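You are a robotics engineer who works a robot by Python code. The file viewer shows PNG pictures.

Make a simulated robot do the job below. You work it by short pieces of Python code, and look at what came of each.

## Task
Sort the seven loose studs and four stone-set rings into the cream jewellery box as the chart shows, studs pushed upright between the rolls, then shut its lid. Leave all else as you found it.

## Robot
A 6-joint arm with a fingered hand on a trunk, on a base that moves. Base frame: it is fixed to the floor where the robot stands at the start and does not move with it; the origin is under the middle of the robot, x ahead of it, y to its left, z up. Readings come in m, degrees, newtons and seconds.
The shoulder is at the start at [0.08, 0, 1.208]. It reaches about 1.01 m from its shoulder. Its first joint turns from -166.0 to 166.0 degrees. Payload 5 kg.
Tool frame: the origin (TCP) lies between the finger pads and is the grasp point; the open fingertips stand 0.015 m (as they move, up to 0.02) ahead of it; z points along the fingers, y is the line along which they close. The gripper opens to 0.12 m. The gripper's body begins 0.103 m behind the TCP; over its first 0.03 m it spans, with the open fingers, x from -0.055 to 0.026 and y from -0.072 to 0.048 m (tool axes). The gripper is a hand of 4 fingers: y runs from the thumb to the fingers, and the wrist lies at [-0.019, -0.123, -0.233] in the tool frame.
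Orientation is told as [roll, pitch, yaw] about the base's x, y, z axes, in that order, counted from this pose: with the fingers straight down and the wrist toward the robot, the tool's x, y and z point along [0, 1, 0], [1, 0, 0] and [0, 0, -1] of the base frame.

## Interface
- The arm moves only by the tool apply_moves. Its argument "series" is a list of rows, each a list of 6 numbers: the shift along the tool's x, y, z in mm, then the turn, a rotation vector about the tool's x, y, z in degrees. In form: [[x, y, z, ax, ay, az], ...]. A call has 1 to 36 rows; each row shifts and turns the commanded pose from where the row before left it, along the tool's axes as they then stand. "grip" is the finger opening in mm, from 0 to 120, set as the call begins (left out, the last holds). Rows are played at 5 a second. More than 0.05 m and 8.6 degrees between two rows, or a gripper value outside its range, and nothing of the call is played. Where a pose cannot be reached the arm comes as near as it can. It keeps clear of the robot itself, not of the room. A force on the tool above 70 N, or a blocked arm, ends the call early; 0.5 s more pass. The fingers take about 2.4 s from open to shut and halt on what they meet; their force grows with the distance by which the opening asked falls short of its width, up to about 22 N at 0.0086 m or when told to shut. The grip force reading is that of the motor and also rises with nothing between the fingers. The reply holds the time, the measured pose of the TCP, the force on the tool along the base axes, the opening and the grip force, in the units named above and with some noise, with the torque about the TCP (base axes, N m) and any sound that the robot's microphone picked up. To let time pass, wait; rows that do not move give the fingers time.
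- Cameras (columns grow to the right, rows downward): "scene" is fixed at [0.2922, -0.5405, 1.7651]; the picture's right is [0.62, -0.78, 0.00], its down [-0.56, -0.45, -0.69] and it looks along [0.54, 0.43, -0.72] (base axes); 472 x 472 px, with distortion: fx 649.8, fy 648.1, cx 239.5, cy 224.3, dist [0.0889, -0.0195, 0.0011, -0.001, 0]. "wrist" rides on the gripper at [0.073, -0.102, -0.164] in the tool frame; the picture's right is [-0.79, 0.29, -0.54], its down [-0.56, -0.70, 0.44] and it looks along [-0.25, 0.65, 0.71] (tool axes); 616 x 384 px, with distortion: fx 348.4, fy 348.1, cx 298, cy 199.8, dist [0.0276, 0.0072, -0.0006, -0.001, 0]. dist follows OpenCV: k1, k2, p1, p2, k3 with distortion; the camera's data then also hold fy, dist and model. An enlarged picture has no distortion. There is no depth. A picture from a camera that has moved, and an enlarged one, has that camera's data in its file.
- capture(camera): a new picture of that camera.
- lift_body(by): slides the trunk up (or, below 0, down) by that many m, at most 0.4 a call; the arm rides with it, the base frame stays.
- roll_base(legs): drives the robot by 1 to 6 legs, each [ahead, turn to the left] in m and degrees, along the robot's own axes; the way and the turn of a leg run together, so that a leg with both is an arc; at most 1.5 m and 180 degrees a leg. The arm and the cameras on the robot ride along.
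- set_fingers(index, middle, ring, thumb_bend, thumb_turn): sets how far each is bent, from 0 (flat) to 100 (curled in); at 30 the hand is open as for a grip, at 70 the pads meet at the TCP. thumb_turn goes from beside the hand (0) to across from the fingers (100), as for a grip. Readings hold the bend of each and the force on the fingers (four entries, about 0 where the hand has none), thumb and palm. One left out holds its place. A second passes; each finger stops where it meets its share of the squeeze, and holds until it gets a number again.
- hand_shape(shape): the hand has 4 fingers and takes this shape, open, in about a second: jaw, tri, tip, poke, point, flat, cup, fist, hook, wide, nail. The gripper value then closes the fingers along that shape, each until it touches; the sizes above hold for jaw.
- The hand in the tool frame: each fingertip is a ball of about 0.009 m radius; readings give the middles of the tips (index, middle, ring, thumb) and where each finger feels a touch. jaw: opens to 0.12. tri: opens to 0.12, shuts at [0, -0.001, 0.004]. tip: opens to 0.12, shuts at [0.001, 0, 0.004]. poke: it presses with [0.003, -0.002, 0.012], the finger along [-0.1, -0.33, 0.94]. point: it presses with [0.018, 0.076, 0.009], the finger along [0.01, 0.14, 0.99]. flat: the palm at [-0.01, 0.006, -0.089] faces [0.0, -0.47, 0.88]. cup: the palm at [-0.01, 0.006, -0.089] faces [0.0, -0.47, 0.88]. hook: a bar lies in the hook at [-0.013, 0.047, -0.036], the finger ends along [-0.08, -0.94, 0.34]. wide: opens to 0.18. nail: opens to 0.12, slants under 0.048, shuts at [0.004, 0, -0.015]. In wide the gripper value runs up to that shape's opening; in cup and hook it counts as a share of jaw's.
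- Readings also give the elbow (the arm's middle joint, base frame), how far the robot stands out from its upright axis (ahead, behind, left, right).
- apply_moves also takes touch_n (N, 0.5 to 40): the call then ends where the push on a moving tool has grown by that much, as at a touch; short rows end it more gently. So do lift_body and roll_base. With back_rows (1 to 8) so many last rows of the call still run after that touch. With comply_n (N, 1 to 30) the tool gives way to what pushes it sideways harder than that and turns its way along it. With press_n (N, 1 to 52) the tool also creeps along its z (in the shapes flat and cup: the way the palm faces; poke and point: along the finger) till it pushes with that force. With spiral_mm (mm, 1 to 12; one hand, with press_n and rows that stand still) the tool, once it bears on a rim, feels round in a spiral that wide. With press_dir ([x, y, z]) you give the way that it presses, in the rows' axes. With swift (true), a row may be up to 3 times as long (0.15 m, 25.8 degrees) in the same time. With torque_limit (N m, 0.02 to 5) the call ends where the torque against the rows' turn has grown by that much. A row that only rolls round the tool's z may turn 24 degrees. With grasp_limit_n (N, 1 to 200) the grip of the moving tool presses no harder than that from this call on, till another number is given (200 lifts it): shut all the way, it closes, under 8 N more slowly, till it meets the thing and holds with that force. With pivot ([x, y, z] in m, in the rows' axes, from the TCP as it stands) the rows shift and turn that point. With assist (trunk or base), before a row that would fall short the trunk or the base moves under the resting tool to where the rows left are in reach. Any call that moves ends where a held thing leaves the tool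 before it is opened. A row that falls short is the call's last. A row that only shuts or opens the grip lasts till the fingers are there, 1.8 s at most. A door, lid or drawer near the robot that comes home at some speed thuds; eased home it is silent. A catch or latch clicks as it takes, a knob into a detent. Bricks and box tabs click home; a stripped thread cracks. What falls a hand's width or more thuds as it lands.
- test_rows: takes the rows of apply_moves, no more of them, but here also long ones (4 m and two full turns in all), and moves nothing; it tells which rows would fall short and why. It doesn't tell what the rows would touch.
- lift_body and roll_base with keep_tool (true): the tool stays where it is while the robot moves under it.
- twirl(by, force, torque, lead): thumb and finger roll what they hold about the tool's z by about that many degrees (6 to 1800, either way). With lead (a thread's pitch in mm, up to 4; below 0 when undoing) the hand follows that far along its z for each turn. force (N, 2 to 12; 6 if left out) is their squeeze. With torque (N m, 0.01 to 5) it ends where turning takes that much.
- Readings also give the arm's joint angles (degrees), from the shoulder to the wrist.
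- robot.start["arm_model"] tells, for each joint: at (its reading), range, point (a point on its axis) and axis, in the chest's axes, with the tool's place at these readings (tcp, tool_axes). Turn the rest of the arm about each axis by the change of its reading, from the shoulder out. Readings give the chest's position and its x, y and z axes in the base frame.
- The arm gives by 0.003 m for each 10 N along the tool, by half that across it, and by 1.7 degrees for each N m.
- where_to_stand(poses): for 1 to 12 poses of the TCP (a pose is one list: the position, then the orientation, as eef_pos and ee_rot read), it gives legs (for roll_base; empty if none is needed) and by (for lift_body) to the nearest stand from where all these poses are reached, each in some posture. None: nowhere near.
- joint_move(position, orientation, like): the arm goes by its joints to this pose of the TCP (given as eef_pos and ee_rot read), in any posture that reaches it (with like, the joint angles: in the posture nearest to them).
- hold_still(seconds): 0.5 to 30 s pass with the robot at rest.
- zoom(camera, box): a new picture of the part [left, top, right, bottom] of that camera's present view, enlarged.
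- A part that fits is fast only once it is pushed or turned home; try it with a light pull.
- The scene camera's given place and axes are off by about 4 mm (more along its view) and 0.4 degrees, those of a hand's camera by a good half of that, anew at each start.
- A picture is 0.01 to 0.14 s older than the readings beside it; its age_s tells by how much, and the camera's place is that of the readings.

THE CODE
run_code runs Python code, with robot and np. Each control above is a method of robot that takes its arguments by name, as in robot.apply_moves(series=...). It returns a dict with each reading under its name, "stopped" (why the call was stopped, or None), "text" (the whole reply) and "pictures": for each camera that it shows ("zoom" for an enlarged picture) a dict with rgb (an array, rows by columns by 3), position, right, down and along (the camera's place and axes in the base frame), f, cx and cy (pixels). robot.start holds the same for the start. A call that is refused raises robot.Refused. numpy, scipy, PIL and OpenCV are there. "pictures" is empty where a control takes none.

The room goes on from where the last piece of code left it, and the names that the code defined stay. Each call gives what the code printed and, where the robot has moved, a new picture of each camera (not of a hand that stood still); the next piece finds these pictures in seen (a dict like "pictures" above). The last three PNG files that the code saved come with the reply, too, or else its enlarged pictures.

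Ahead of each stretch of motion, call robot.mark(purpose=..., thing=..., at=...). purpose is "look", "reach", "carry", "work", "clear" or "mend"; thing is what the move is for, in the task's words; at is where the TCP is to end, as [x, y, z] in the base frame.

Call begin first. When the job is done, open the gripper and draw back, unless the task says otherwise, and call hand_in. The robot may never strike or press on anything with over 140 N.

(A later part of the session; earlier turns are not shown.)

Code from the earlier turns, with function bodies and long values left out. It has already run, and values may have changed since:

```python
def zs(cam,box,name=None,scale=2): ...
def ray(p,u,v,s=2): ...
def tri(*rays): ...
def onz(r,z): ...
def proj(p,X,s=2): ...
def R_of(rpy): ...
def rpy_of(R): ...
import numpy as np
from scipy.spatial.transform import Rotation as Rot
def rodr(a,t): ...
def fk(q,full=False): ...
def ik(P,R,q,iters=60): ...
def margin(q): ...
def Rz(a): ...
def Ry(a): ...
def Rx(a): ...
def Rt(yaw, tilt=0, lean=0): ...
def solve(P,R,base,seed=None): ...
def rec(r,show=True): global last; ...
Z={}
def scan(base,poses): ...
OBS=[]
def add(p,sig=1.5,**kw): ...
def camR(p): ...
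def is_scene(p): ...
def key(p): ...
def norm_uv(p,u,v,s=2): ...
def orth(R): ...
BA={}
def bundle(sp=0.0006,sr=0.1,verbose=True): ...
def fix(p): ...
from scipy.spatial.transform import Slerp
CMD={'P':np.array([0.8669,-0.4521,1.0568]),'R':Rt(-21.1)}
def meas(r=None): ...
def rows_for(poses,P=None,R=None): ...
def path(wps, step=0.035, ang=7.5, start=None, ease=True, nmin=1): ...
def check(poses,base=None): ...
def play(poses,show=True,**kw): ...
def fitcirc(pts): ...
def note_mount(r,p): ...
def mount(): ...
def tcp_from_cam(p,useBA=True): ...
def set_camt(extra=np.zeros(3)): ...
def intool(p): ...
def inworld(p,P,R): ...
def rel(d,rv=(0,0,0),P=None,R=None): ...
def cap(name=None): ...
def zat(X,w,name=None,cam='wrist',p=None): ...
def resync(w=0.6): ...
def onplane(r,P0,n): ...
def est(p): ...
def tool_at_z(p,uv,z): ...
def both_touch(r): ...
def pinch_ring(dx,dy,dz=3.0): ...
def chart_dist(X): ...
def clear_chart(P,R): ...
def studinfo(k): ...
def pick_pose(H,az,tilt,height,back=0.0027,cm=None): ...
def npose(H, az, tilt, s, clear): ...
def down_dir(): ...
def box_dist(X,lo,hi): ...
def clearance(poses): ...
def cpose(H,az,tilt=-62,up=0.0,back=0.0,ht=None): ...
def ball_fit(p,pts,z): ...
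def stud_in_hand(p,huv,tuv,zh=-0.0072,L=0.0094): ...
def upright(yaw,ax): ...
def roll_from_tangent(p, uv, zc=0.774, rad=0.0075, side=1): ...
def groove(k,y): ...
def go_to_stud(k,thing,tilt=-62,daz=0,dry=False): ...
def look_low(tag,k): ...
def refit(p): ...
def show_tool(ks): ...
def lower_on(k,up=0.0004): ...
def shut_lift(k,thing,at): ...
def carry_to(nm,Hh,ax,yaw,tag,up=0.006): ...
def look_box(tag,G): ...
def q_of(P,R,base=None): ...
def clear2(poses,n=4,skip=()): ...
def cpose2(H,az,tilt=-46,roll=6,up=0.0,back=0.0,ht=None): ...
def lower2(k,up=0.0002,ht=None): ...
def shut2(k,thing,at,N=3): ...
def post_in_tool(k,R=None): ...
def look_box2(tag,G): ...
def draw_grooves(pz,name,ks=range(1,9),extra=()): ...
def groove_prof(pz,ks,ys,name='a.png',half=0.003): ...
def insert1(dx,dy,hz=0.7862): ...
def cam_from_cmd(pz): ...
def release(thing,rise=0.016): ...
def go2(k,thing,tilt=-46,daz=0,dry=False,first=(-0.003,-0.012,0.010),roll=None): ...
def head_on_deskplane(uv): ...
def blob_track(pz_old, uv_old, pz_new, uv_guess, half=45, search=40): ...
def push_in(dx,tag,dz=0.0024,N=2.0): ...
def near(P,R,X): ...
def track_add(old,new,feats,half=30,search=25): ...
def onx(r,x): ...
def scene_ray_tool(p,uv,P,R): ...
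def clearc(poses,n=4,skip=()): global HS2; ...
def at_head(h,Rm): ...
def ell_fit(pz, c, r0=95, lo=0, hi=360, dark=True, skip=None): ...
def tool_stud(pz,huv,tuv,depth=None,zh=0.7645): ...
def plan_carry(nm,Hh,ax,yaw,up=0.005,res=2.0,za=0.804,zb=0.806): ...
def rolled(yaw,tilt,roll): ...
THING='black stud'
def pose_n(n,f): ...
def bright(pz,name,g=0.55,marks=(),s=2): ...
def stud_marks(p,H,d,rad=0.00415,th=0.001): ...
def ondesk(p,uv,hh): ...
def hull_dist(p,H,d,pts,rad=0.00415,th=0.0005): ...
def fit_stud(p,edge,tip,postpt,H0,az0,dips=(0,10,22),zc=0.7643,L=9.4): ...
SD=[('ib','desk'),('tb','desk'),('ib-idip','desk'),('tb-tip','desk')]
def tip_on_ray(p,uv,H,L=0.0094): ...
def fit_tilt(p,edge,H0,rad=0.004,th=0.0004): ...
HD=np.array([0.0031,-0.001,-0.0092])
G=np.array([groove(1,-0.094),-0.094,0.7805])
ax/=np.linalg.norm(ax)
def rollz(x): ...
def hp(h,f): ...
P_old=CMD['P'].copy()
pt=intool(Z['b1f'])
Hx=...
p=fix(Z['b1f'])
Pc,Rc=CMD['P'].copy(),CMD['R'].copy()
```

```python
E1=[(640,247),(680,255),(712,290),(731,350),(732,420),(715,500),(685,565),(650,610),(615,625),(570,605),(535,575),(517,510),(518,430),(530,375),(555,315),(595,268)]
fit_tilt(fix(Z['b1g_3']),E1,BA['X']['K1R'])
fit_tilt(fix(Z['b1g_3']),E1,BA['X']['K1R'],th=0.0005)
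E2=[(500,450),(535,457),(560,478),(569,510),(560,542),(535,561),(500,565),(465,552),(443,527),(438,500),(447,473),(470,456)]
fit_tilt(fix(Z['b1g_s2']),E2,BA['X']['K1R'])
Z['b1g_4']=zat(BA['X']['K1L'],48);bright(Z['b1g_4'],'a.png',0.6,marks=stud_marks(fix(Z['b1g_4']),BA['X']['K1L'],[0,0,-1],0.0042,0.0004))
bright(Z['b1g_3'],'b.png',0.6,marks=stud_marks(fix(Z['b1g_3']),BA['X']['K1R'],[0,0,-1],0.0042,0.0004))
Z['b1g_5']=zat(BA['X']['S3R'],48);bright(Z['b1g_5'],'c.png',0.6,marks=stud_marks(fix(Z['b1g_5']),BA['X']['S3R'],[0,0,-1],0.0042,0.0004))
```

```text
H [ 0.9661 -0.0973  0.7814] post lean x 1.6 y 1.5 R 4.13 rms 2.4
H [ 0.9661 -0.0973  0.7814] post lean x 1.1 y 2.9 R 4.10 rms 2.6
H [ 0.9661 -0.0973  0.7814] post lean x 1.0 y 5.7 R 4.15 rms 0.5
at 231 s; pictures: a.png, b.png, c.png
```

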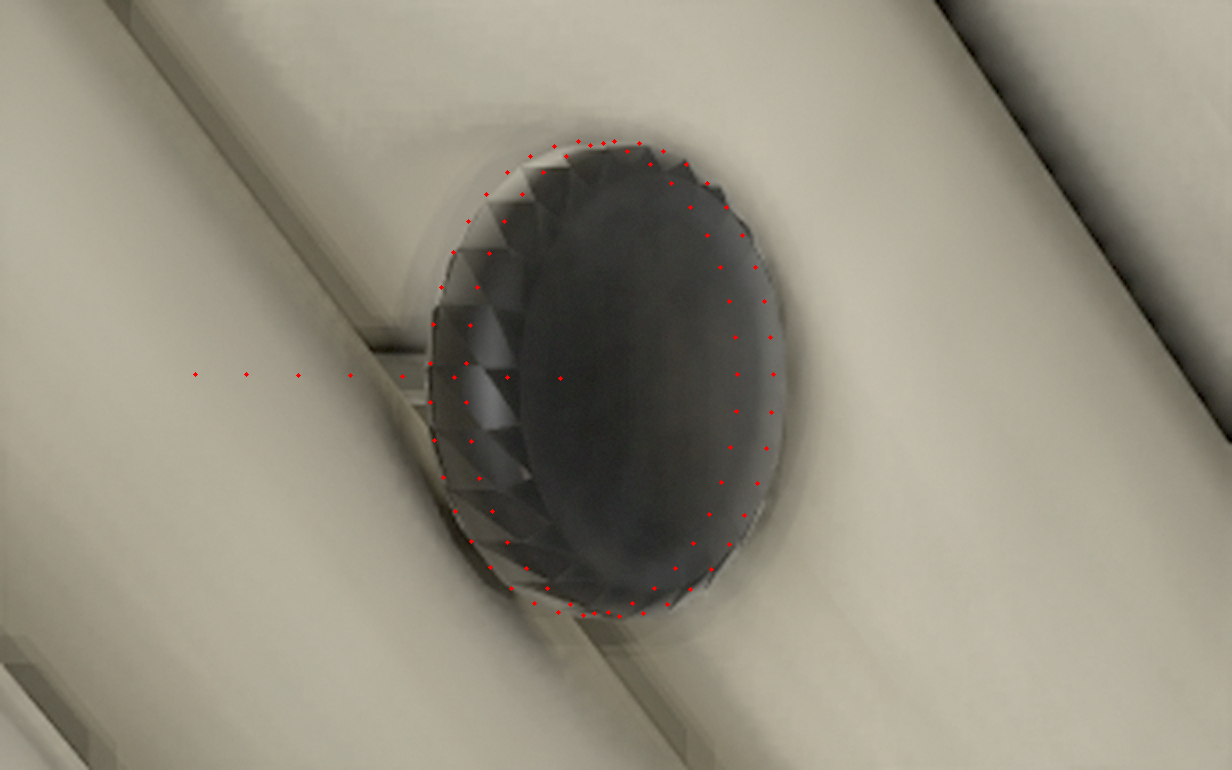

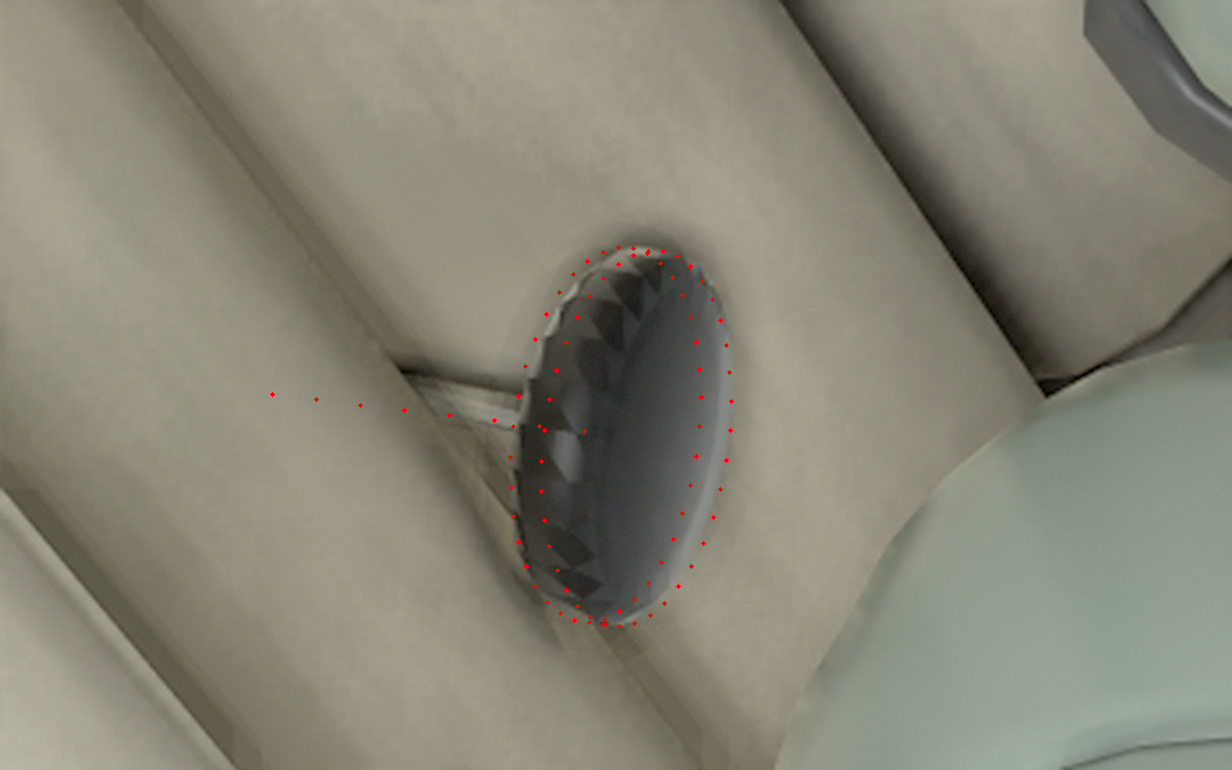

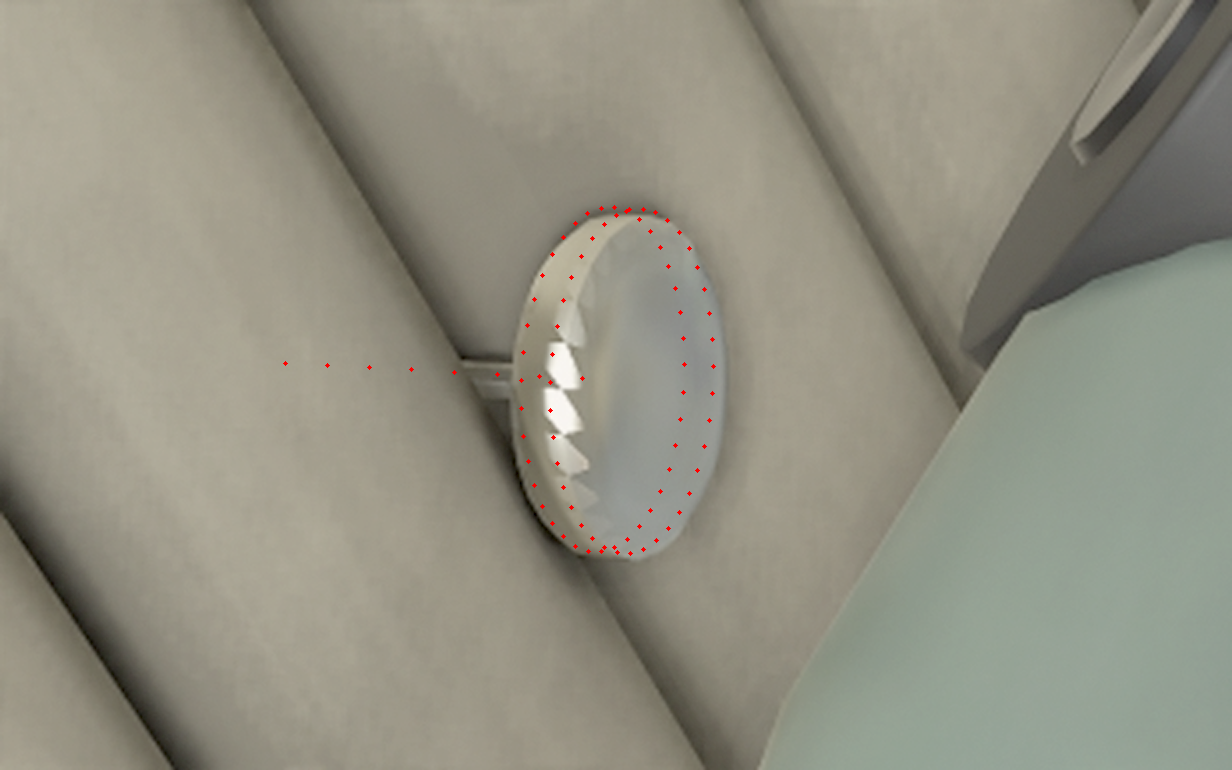

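```python
Z['cr_s']=zat(BA['X']['cr'],14,cam='scene');bright(Z['cr_s'],'a.png',0.7,marks=[proj(fix(Z['cr_s']),BA['X'][k]) for k in ('cr','crt')])
Z['cr_s2']=zat(BA['X']['cr']+[0.01,-0.01,0],90,'b.png',cam='scene')
print([(k,o[2]) for o in OBS for k in Z if o[0]=='cr' and Z[k] is o[1]])
best=[o for o in OBS if o[0]=='cr' and not is_scene(o[1])]
for o in best: print(np.linalg.norm(fix(o[1])['position']-BA['X']['cr']),o[1]['f'])
o=max(best,key=lambda o:o[1]['f']/np.linalg.norm(fix(o[1])['position']-BA['X']['cr']));bright(o[1],'c.png',0.7)
```

```text
[('lift_box', (851, 643)), ('c1_a', (1053, 716)), ('c1_b', (641, 109)), ('p1b', (688, 170)), ('t6', (804, 218)), ('s1a_l2', (692, 483)), ('s1c_l', (776, 624)), ('s1b_l', (803, 686)), ('s2a', (524, 215)), ('h1a_1', (648, 269))]
0.7750135931137189 791.3
0.2669572124450959 1199.4
0.2669572124450959 995.9
0.3058413758428426 563.8
0.2560904399574337 1034.1
0.2237126919035048 1082.6
0.18115298520291728 560.7
0.20351900088497407 611.7
0.3157085856757636 2238.1
0.2991475011607665 894.8
at 231 s; pictures: a.png, b.png, c.png
```

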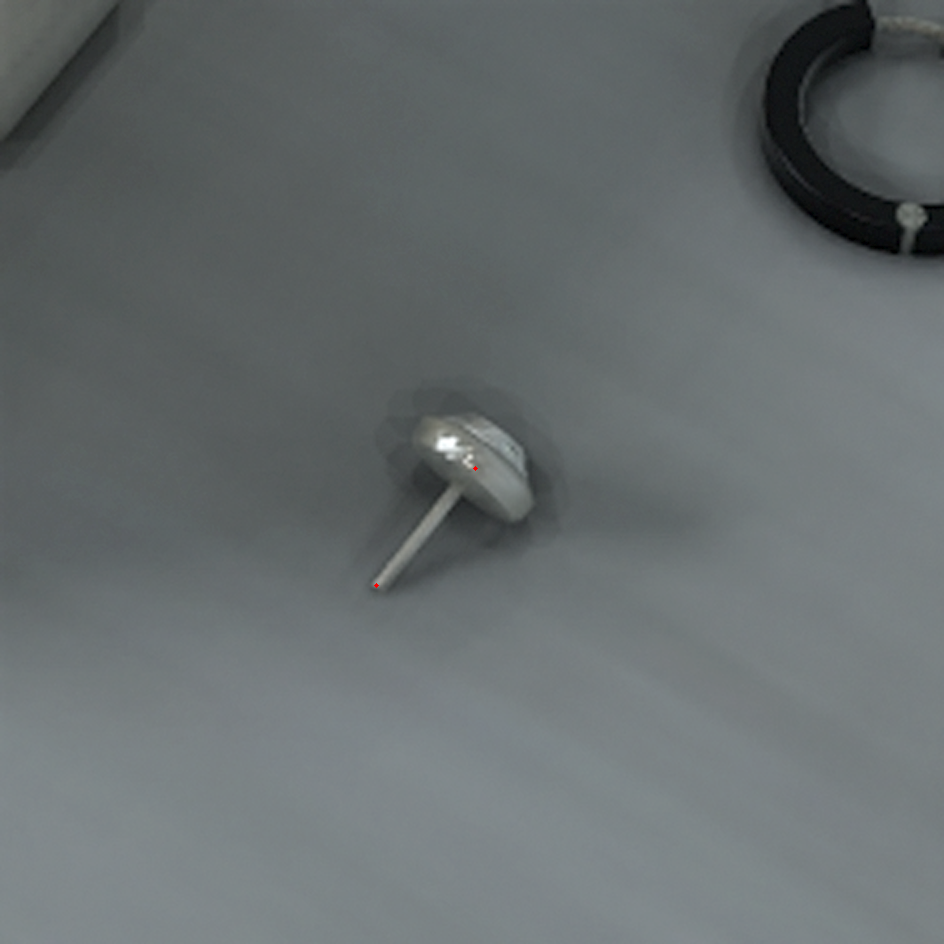

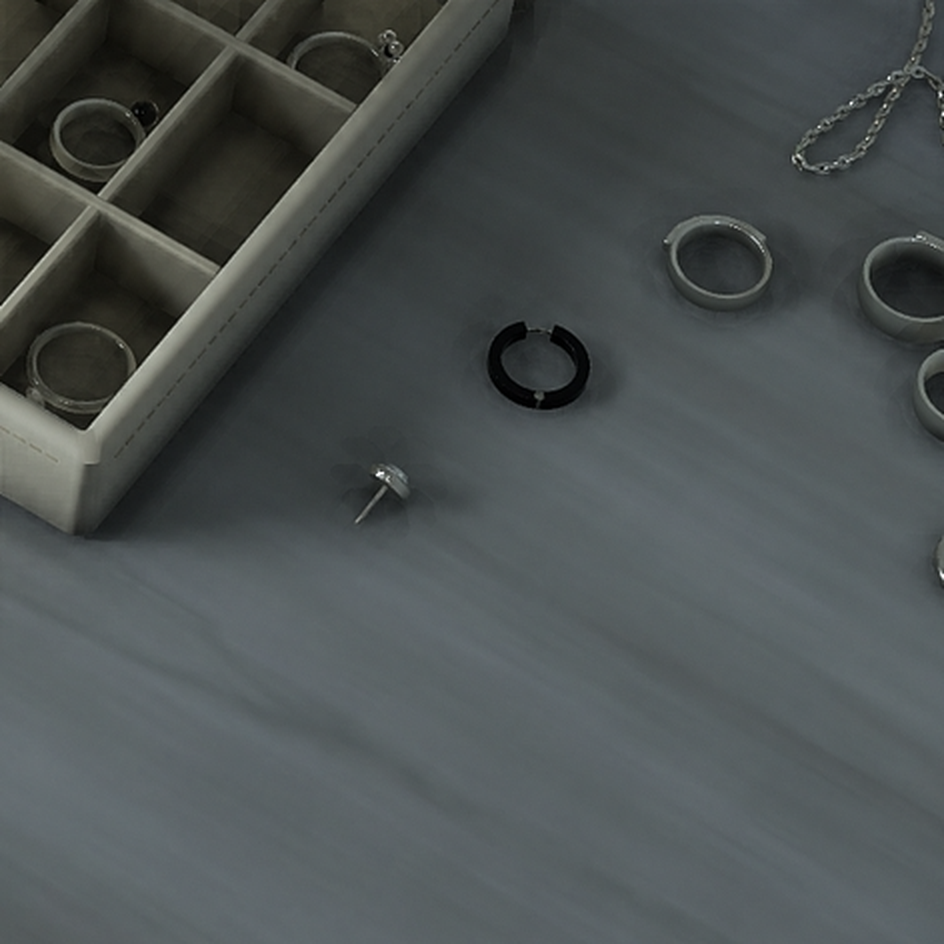

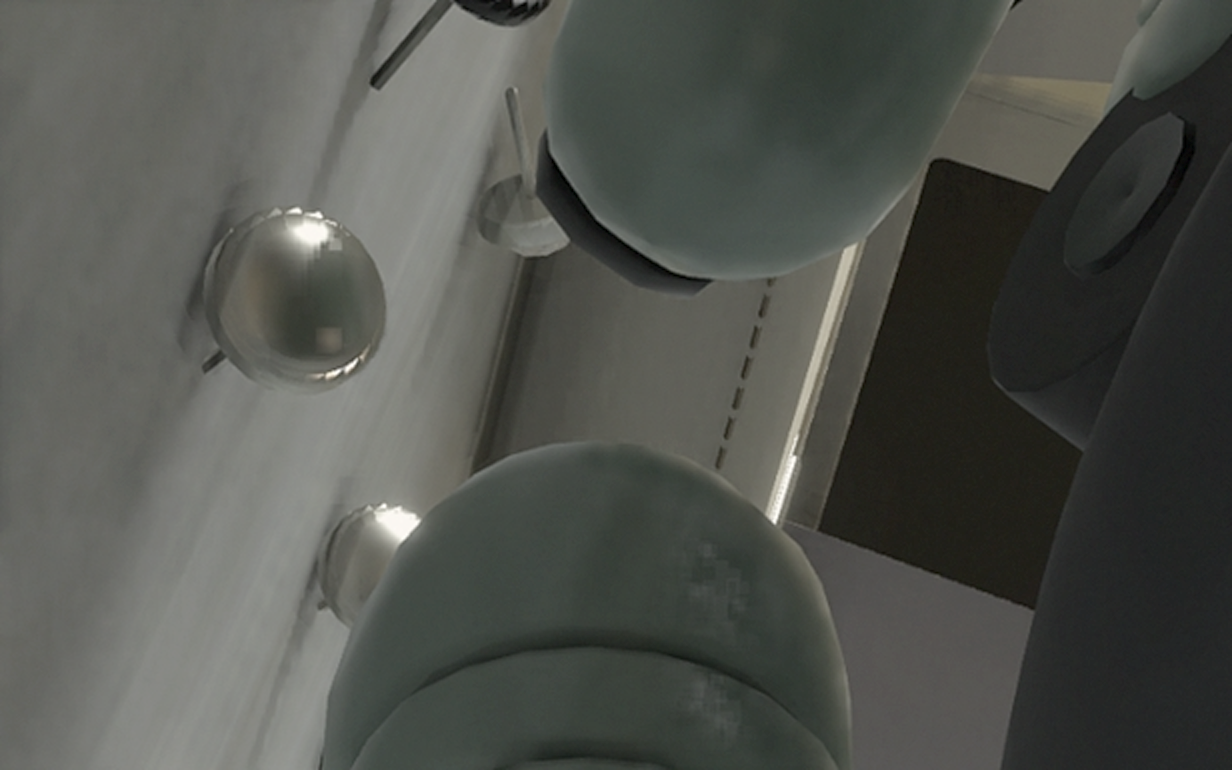

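```python
H,az=studinfo('cr');print(H,az)
HC=np.array([0.0042,-0.0005,-0.008])
for tw,dy in ((0,-0.018),(-25,-0.012),(-40,-0.010),(-50,-0.008),(-60,-0.006)):
    H1=H+[-0.003,dy,0];R=rolled(az-180+tw,-10,-3);P=H1-R@HC
    R2=rolled(az+tw-92,-13,0);P2=H1-R2@HD
    print(tw,dy,'clamp',q_of(P,R),clearc([(P,R)],2,SD+[('idip','desk'),('tip','desk')]),'rim',q_of(P2,R2),clear2([(P2,R2)],2,SD+[('idip','desk'),('tip','desk')]))
for yaw in (-10,0,10):
  for tilt in (-30,-40):
    Rg=rolled(yaw,tilt,0);Hw=np.array([groove(7,-0.094),-0.0955,0.7865]);P=Hw-Rg@np.array([0.003,-0.0005,-0.0075])
    print('place',yaw,tilt,q_of(P,Rg),clearc([(P,Rg)],5),near(P,Rg,BA['X']['H5R']))
```

```text
[ 0.9894 -0.2496  0.7644] 172.3038498244799
0 -0.018 clamp ([-17.0, 12.0, 90.0, -11.0, -69.0, 1.0], 46) [('idip-ipip/desk', 13.8), ('mpip/desk', 22.6)] rim ([-2.0, 25.0, 69.0, 39.0, -89.0, -102.0], 26) [('idip-ipip/right', -2.7), ('ipip/right', -1.6)]
-25 -0.012 clamp ([-23.0, 15.0, 85.0, -26.0, -77.0, 32.0], 38) [('idip-ipip/desk', 13.8), ('tip-tmcp/right', 15.5)] rim ([-5.0, 17.0, 82.0, 32.0, -76.0, -77.0], 39) [('idip-ipip/right', -3.9), ('ipip/right', -1.6)]
-40 -0.01 clamp ([-25.0, 19.0, 81.0, -32.0, -84.0, 47.0], 31) [('tip-tmcp/right', 7.1), ('tip/right', 10.8)] rim ([-8.0, 13.0, 87.0, 24.0, -69.0, -61.0], 46) [('ipip/right', -0.5), ('idip-ipip/right', 0.7)]
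-50 -0.008 clamp ([-27.0, 22.0, 76.0, -34.0, -89.0, 57.0], 26) [('tip-tmcp/right', 2.2), ('tip/right', 5.4)] rim ([-10.0, 11.0, 90.0, 17.0, -66.0, -48.0], 49) [('ipip/right', 2.5), ('idip-ipip/right', 4.6)]
-60 -0.006 clamp ([-27.0, 25.0, 72.0, -35.0, -94.0, 67.0], 21) [('tip-tmcp/right', -1.2), ('tip/right', 0.8)] rim ([-13.0, 10.0, 91.0, 8.0, -63.0, -34.0], 52) [('ipip/right', 7.3), ('idip-ipip/right', 9.5)]
place -10 -30 ([-44.0, 31.0, 61.0, -43.0, -74.0, 28.0], 41) [('ib-idip/back', 1.5), ('ib/rolls', 1.6), ('idip/back', 1.8), ('ib-idip/rolls', 4.1), ('tb/rolls', 5.3)] [(11.7, 'tb'), (13.2, 'tip'), (40.3, 'ib')]
place -10 -40 ([-46.0, 35.0, 50.0, -52.0, -76.0, 31.0], 39) [('idip/back', -0.1), ('ib-idip/back', 0.1), ('ib/rolls', 0.6), ('ib-idip/rolls', 2.9), ('tb/rolls', 4.3)] [(11.7, 'tb'), (13.2, 'tip'), (40.3, 'ib')]
place 0 -30 ([-42.0, 27.0, 68.0, -39.0, -69.0, 17.0], 46) [('ib/rolls', 1.6), ('idip/back', 1.8), ('ib-idip/back', 2.1), ('ib-idip/rolls', 4.1), ('tb/rolls', 5.3)] [(10.3, 'tb'), (11.3, 'tip'), (39.8, 'ib')]
place 0 -40 ([-46.0, 29.0, 60.0, -50.0, -70.0, 20.0], 45) [('idip/back', -0.0), ('ib/rolls', 0.6), ('ib-idip/back', 1.0), ('ib-idip/rolls', 2.9), ('tb/rolls', 4.3)] [(9.9, 'tb'), (10.7, 'tip'), (39.7, 'ib')]
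place 10 -30 ([-41.0, 23.0, 73.0, -34.0, -64.0, 6.0], 51) [('ib/rolls', 1.6), ('idip/back', 2.2), ('ib-idip/back', 3.4), ('ib-idip/rolls', 4.1), ('tb/rolls', 5.3)] [(9.7, 'tb'), (10.9, 'tip'), (39.0, 'ib')]
place 10 -40 ([-44.0, 24.0, 68.0, -45.0, -64.0, 9.0], 51) [('idip/back', 0.6), ('ib/rolls', 0.6), ('ib-idip/back', 2.6), ('ib-idip/rolls', 2.9), ('tb/rolls', 4.3)] [(8.9, 'tb'), (9.6, 'tip'), (38.7, 'ib')]
at 231 s; pictures: none, as the robot has not moved
```

```python
THING='crystal stud'
HC=np.array([0.0042,0.0005,-0.008])
Rg=rolled(-10,-10,-2);tgf=H-Rg@HC;print(clear2([(tgf,Rg)],5))
Pc,Rc=CMD['P'].copy(),CMD['R'].copy();sl=Slerp([0,1],Rot.from_matrix([Rc,Rg]));h0=Pc+Rc@HC
def hp(h,f): r_=sl(f).as_matrix();return (np.array(h)-r_@HC,r_)
pp=path([hp(h0+[0.002,-0.015,0.007],0.08),hp([0.982,-0.20,0.808],0.55),hp([H[0]-0.001,H[1]+0.003,0.795],0.9),hp(H+[0,0,0.008],1)],step=0.036,ang=7.6)
print(len(pp),check(pp),clear2(pp,5))
robot.mark(purpose='reach',thing=THING,at=[round(float(v),4) for v in tgf])
r=play(pp,grip=14);cap()
Z['cra']=zs('wrist',[255,230,345,290]);bright(Z['cra'],'a.png',0.6)
Z['cra_l']=zs('wrist',[130,110,440,384],'b.png')
Z['cra_s']=zat(H,40,'c.png',cam='scene')
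for nm in ('cra','cra_l'):
    p=fix(Z[nm]);print(nm,{f:tuple(int(v) for v in np.round(proj(p,BA['X'][f]))) for f in ('cr','crt','hoop','x22','x12','x21')})
```

```text
[('ib/desk', 1.2), ('ib-idip/desk', 3.5), ('tb/desk', 4.1), ('tb-tip/desk', 6.4), ('idip/desk', 8.3)]
7 ('margin 32, max step 8', array([-20.,  12.,  91., -14., -70.,   6.])) [('ib/desk', 9.2), ('ib-idip/desk', 11.5), ('tb/desk', 12.1), ('tb-tip/desk', 14.4), ('tb/front', 14.8)]
t 232.7 rows 7 stop None pos [0.9863, -0.2573, 0.7652] err mm [-1.4 -2.3 -0.1] deg [ 0.12  0.08 -0.3 ] F [0.7, -0.1, -0.2] open 0.0124 ff [0.1, 0.0, 0.0, 0.1, 0.0, 0.1] chest z 1.3523
  tips [0.0048, 0.0152, -0.0135] [0.003, -0.0167, -0.016] {"joints allow a turn about the tool's z of": [110.0, -120.0], 'stops so far': 1}
cra {'cr': (421, 410), 'crt': (309, 594), 'hoop': (651, -252), 'x22': (-659, -657), 'x12': (-279, -1544), 'x21': (-1391, -1088)}
cra_l {'cr': (614, 429), 'crt': (590, 469), 'hoop': (665, 283), 'x22': (377, 194), 'x12': (461, -1), 'x21': (216, 100)}
at 233 s; pictures: scene, wrist, a.png, b.png, c.png
```

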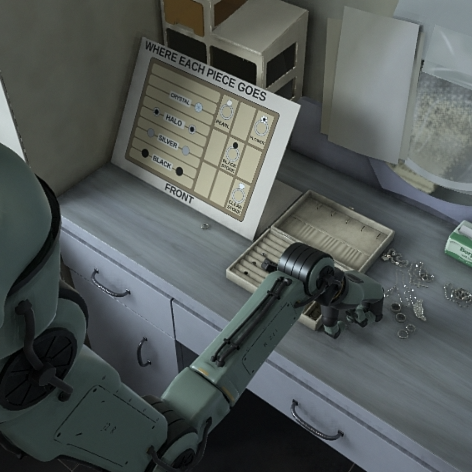

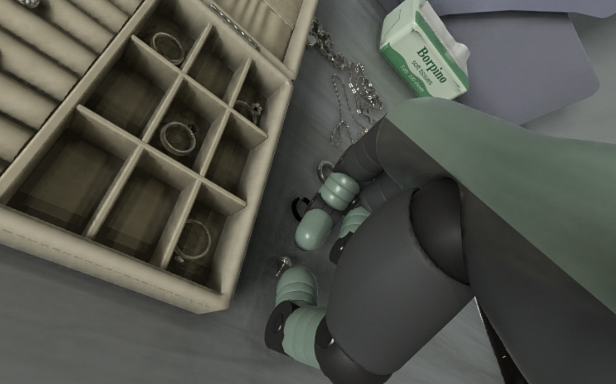

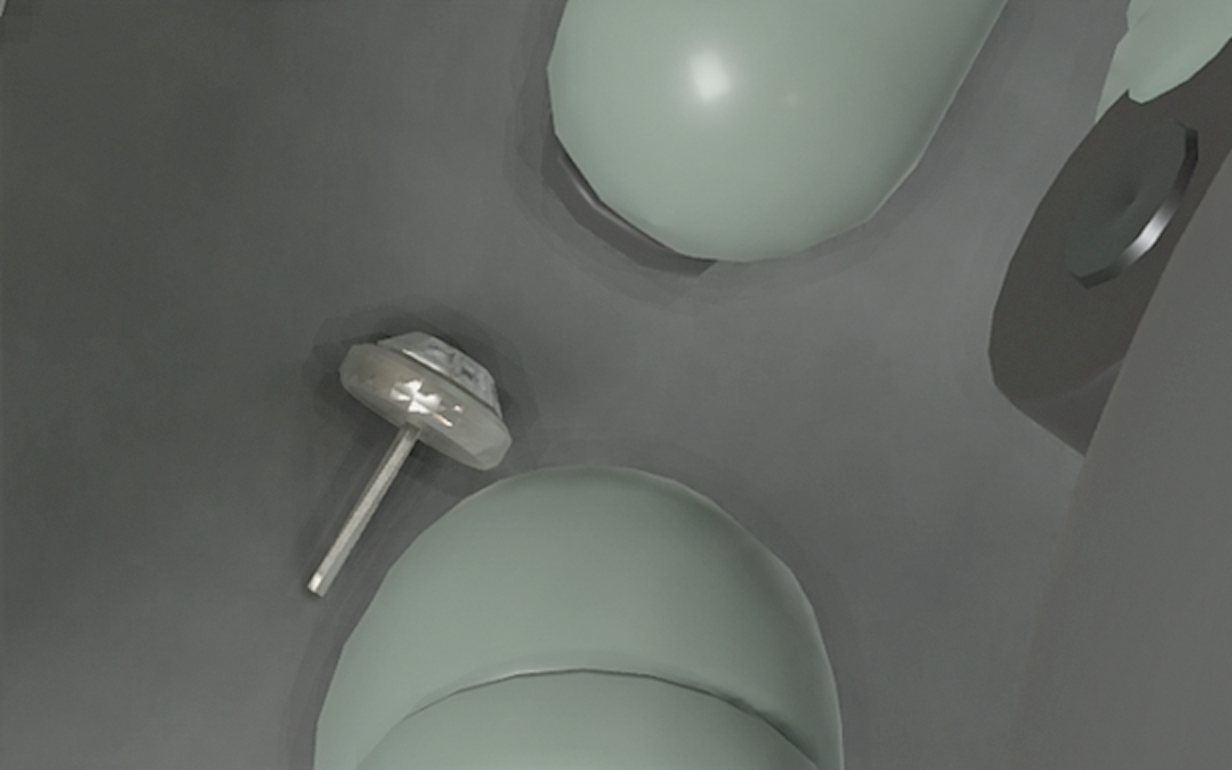

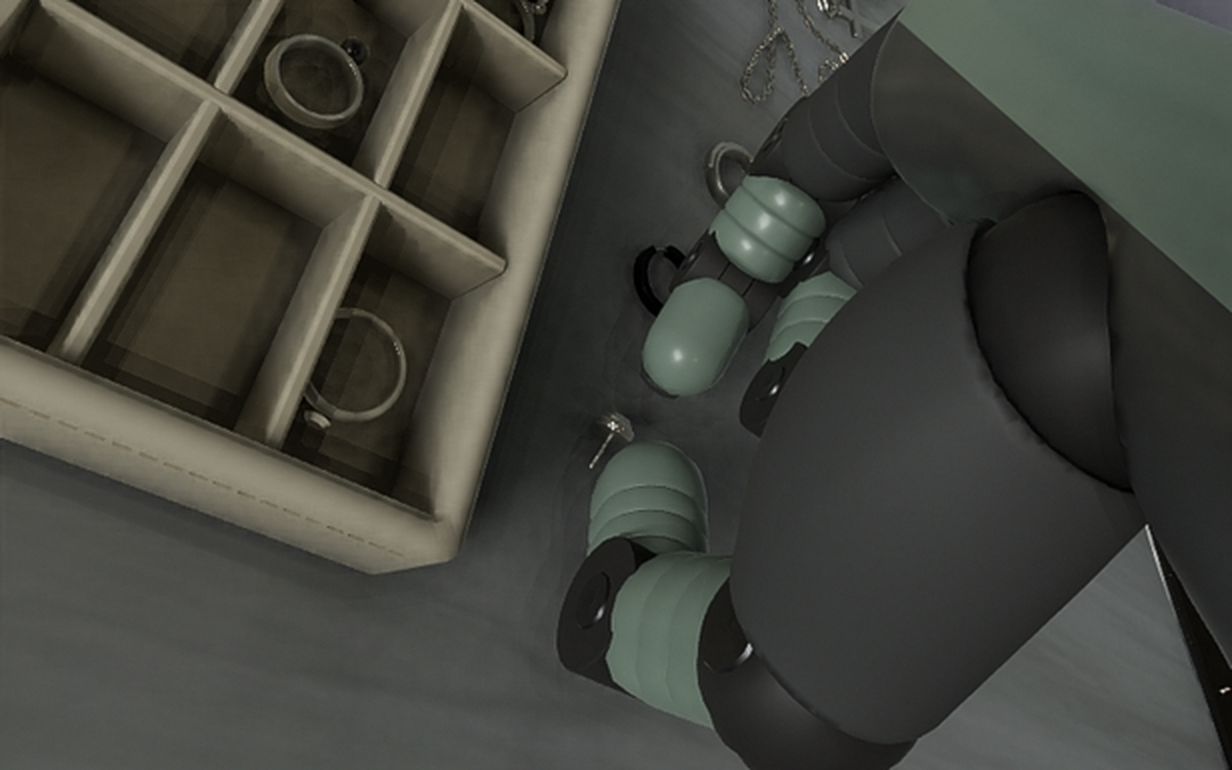

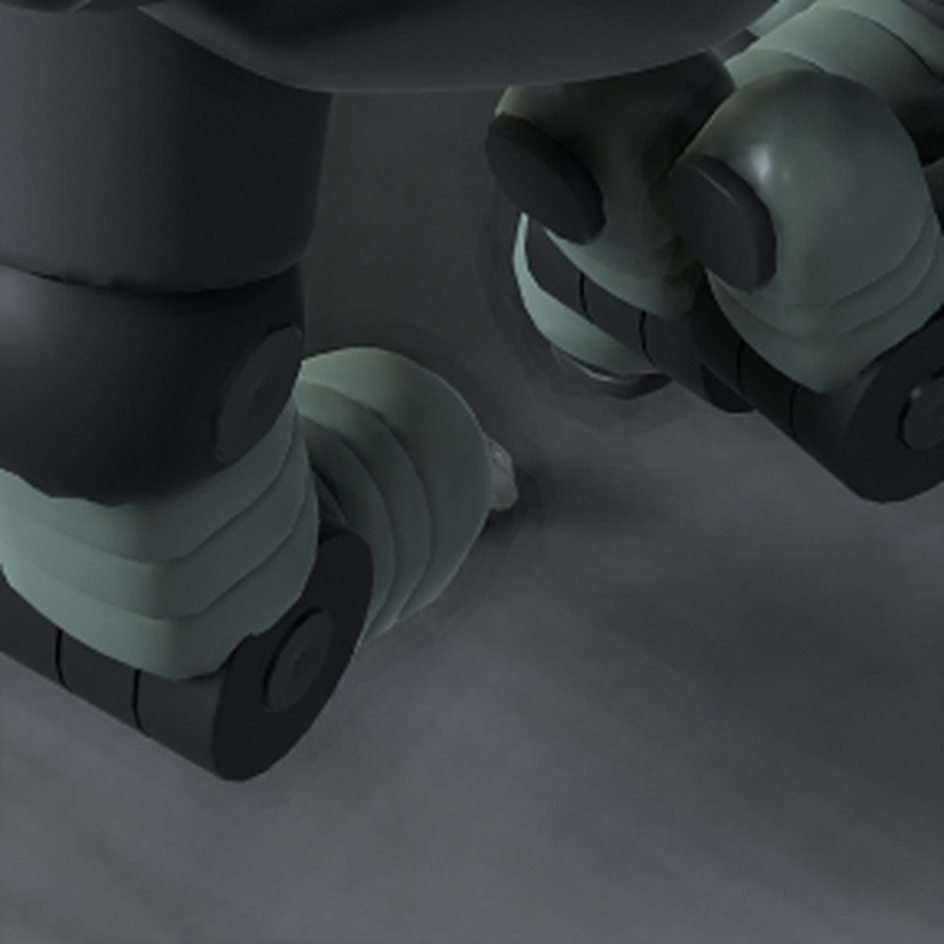

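```python
add(Z['cra'],sig=3,cr=(427,406),crt=(317,589));add(Z['cra_l'],sig=2,x22=(378,192),x21=(215,98),hoop=(666,282));refit(Z['cra'])
H,az=studinfo('cr');print(H,az,meas()[0])
q=cam_from_cmd(Z['cra']);H7=onz(ray(q,427,406),0.7644);T7=onz(ray(q,317,589),0.7607);d7=(T7-H7)/np.linalg.norm(T7-H7);print(H7,T7,CMD['R'].T@d7,CMD['R'].T@(H7-CMD['P']))
HC=np.array([0.004,0.0,-0.008])
Pc,Rc=CMD['P'].copy(),CMD['R'].copy();h0=Pc+Rc@HC;h1=H7.copy();print(h1-h0)
r=play([(Pc+(h1-h0)*[a,a,f],Rc) for a,f in ((0.6,0.3),(1,0.7),(1,0.93),(1,1))]);cap()
Z['crb']=zs('wrist',[255,230,345,290])
bright(Z['crb'],'a.png',0.6,marks=stud_marks(intool(Z['crb']),HC,Rc.T@d7,0.0043,0.0009))
Z['crb_s']=zat(H,30,'b.png',cam='scene')
```

```text
['rms 0.5093461968456373']
pose [ 0.9858 -0.2558  0.7658] [ -9.8   2.  -10.2] noise [-0.17  0.19  0.26 -0.02 -0.02  0.03]
[ 0.9894 -0.2497  0.7644] 172.28859480997488 [ 0.9863 -0.2573  0.7652]
[ 0.9894 -0.2497  0.7644] [ 0.9808 -0.2487  0.7607] [ 0.0184 -0.9033  0.4285] [0.0068 0.0025 0.0001]
[ 0.0025  0.001  -0.0086]
t 233.8 rows 4 stop None pos [0.9913, -0.2559, 0.7559] err mm [ 3.1 -1.  -1.3] deg [-0.27  0.03 -0.09] F [-0.2, 0.3, 0.6] open 0.0125 ff [0.7, 0.0, 0.1, 0.0, 0.0, 0.0] chest z 1.3523
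  tips [0.0056, 0.0158, -0.0147] [0.003, -0.0167, -0.016] {'touch': [[0.0084, 0.0109, -0.0052], None, None, None], "joints allow a turn about the tool's z of": [110.0, -120.0], 'stops so far': 1}
at 234 s; pictures: scene, wrist, a.png, b.png
```

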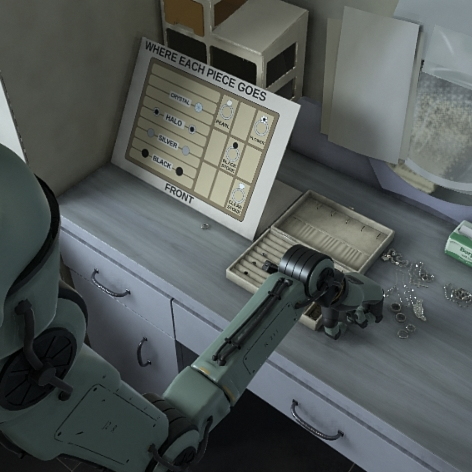

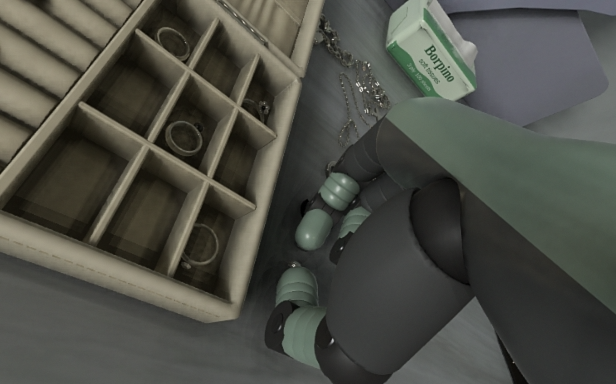

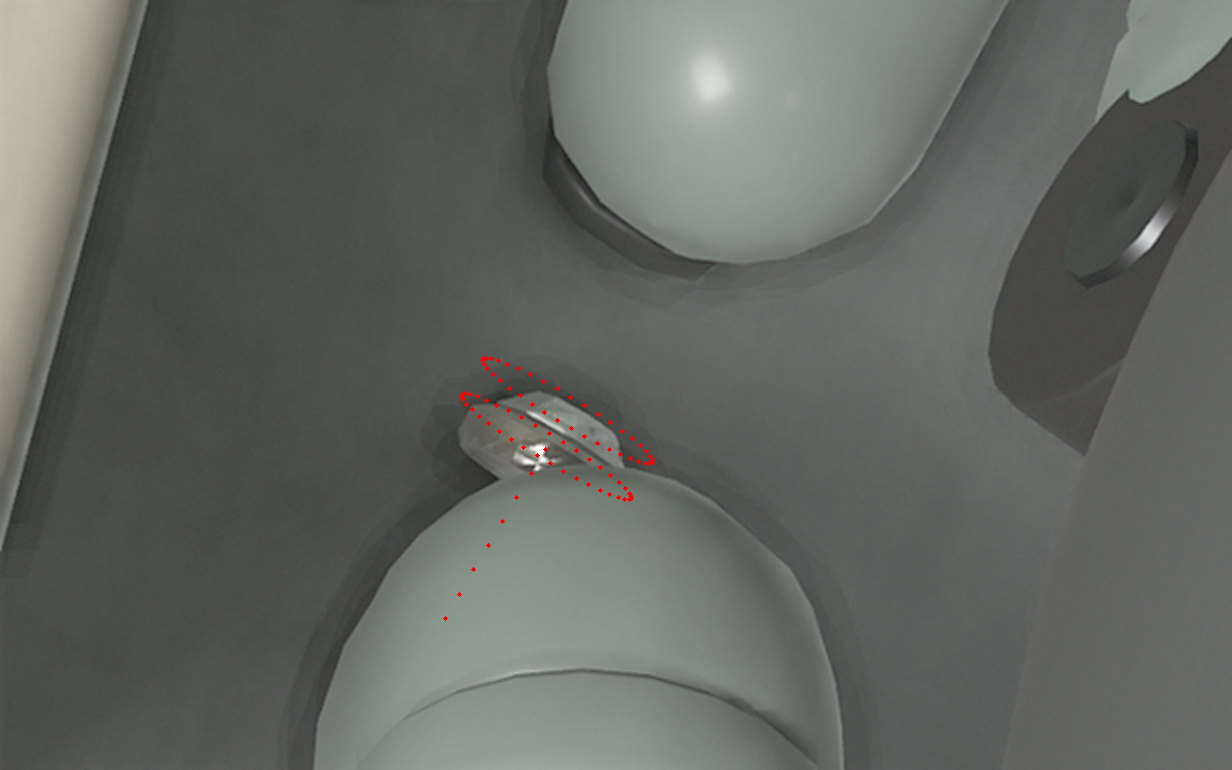

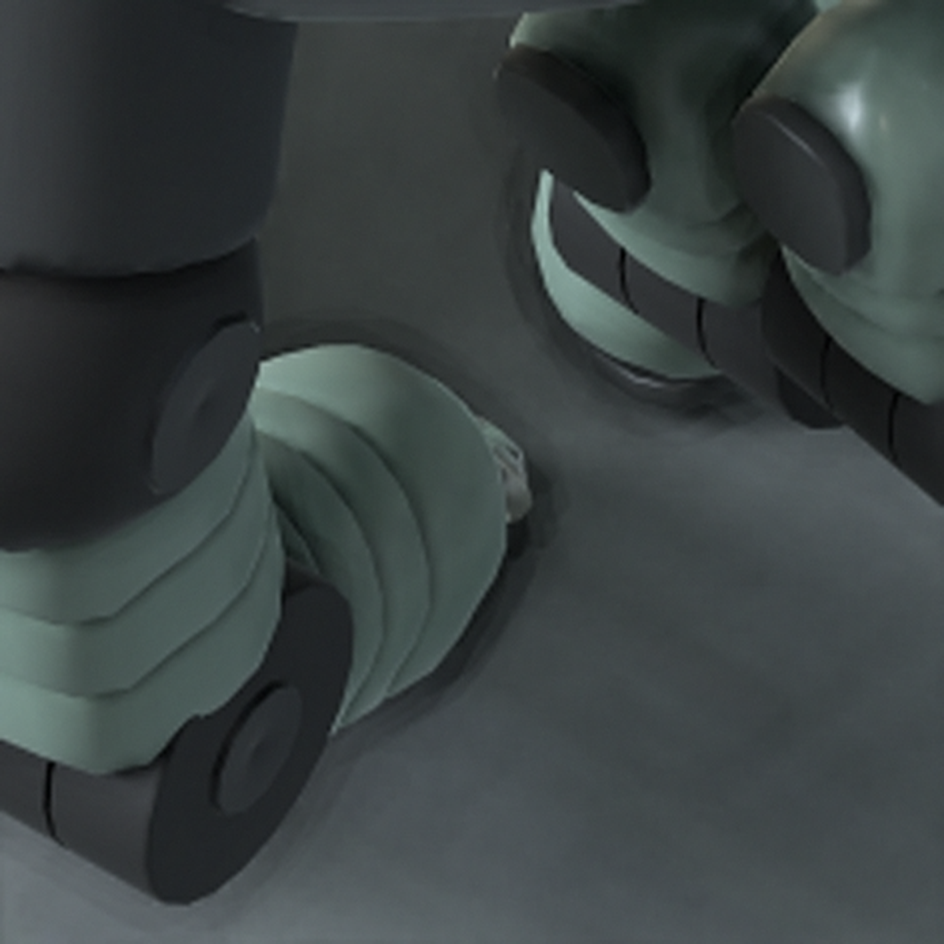

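```python
resync(0.6)
Pc,Rc=CMD['P'].copy(),CMD['R'].copy();ey=Rc[:,1].copy();ey[2]=0
r=play([(Pc-ey*a+[0,0,0.0008],Rc) for a in (0.001,0.0015,0.0015,0.0015,0.0015)],grip=0,grasp_limit_n=2.5);cap()
Z['crc']=zs('wrist',[255,230,345,290]);bright(Z['crc'],'a.png',0.6)
Z['crc_s']=zat(H,30,cam='scene');bright(Z['crc_s'],'b.png',0.6)
```

```text
t 235.3 rows 5 stop None pos [0.9875, -0.2558, 0.7575] err mm [-0.8 -0.6  0.3] deg [-0.09  0.01 -0.02] F [0.8, -0.6, 1.8] open 0.0 ff [2.4, 0.1, 0.0, 0.0, 3.0, 0.0] chest z 1.3523
  tips [0.0057, 0.0081, -0.0153] [0.0032, -0.0098, -0.0168] {'mean force': [0.13, -0.06, 1.76], 'touch': [[0.0051, 0.0008, -0.0068], None, None, [0.0045, -0.0024, -0.009]], "joints allow a turn about the tool's z of": [110.0, -120.0], 'stops so far': 1}
at 235 s; pictures: scene, wrist, a.png, b.png
```

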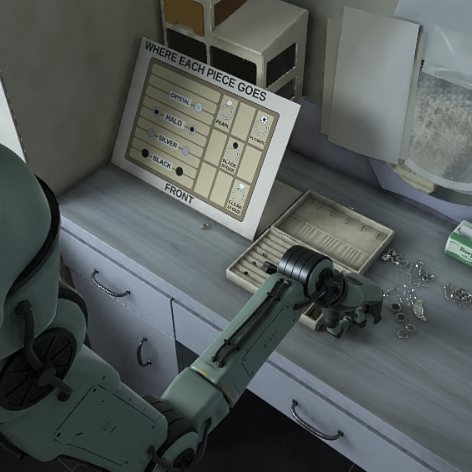

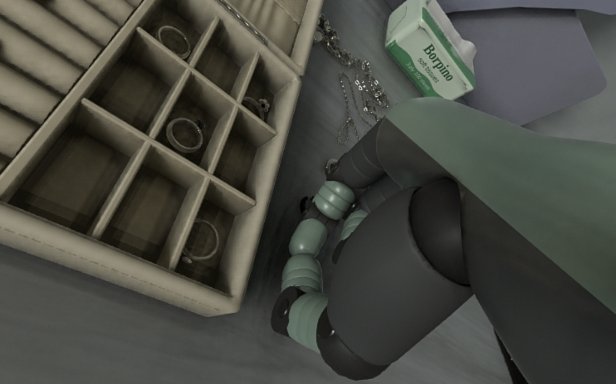

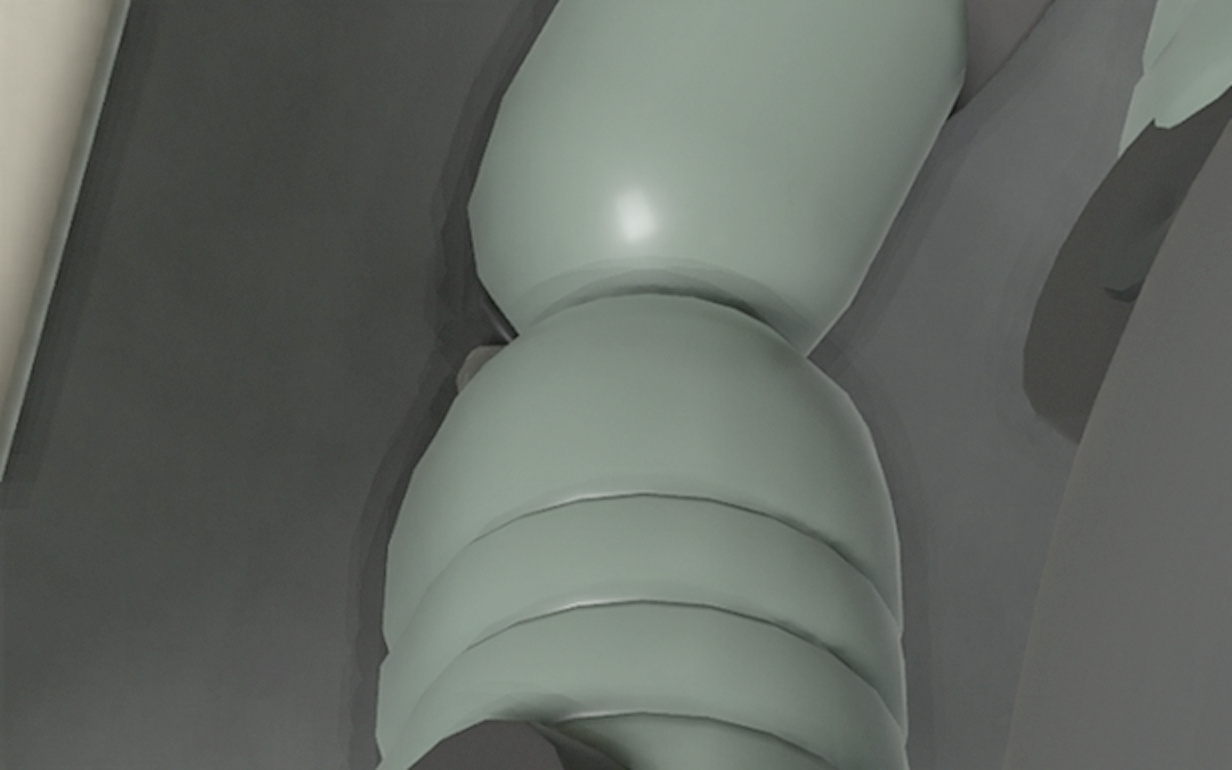

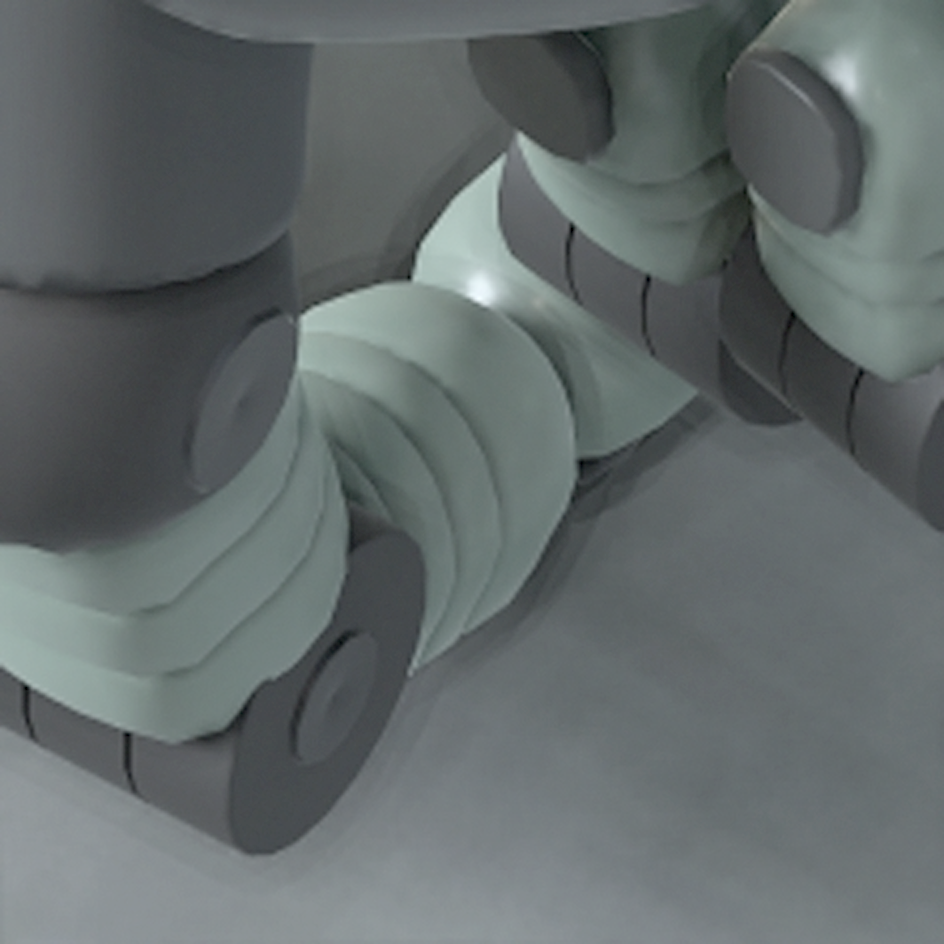

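```python
resync(0.5)
Pc,Rc=CMD['P'].copy(),CMD['R'].copy();Ht=np.array([0.0043,-0.0003,-0.0075]);H=Pc+Rc@Ht;print(H)
pp=[]
for f in (0.07,0.22,0.39,0.56,0.73,0.88,0.97,1):
    r_=Rot.from_euler('z',-44*f,degrees=True).as_matrix()@Rc;pp.append((H+np.array([-0.003,-0.014,-0.0002])*f-r_@Ht,r_))
print(check(pp),clearc(pp,4,SD))
robot.mark(purpose='work',thing=THING,at=[round(float(v),4) for v in pp[-1][0]])
r=play(pp);cap()
Z['crd']=zs('wrist',[255,230,345,290]);bright(Z['crd'],'a.png',0.6)
Z['crd_s']=zat(H+[-0.003,-0.014,0],30,cam='scene');bright(Z['crd_s'],'b.png',0.6)
```

```text
[ 0.9887 -0.2498  0.7643]
('margin 28, max step 8', array([-26.,  20.,  78., -34., -87.,  54.])) [('tip-tmcp/right', 7.9), ('idip/desk', 8.8), ('tip/desk', 11.2), ('tip-tmcp/front', 11.3)]
t 237.3 rows 8 stop None pos [0.9821, -0.2671, 0.7597] err mm [ 0.9 -0.1  2.3] deg [-0.11 -0.23 -0.12] F [0.6, 0.4, 2.2] open 0.0 ff [2.2, 0.0, 0.0, 0.0, 3.9, 0.1] chest z 1.3523
  tips [0.0064, 0.0076, -0.0155] [0.0032, -0.0098, -0.0168] {'touch': [[0.0015, -0.0006, -0.0078], None, None, [0.0036, -0.0018, -0.0077]], "joints allow a turn about the tool's z of": [60.0, -150.0], 'stops so far': 1}
at 237 s; pictures: scene, wrist, a.png, b.png
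```

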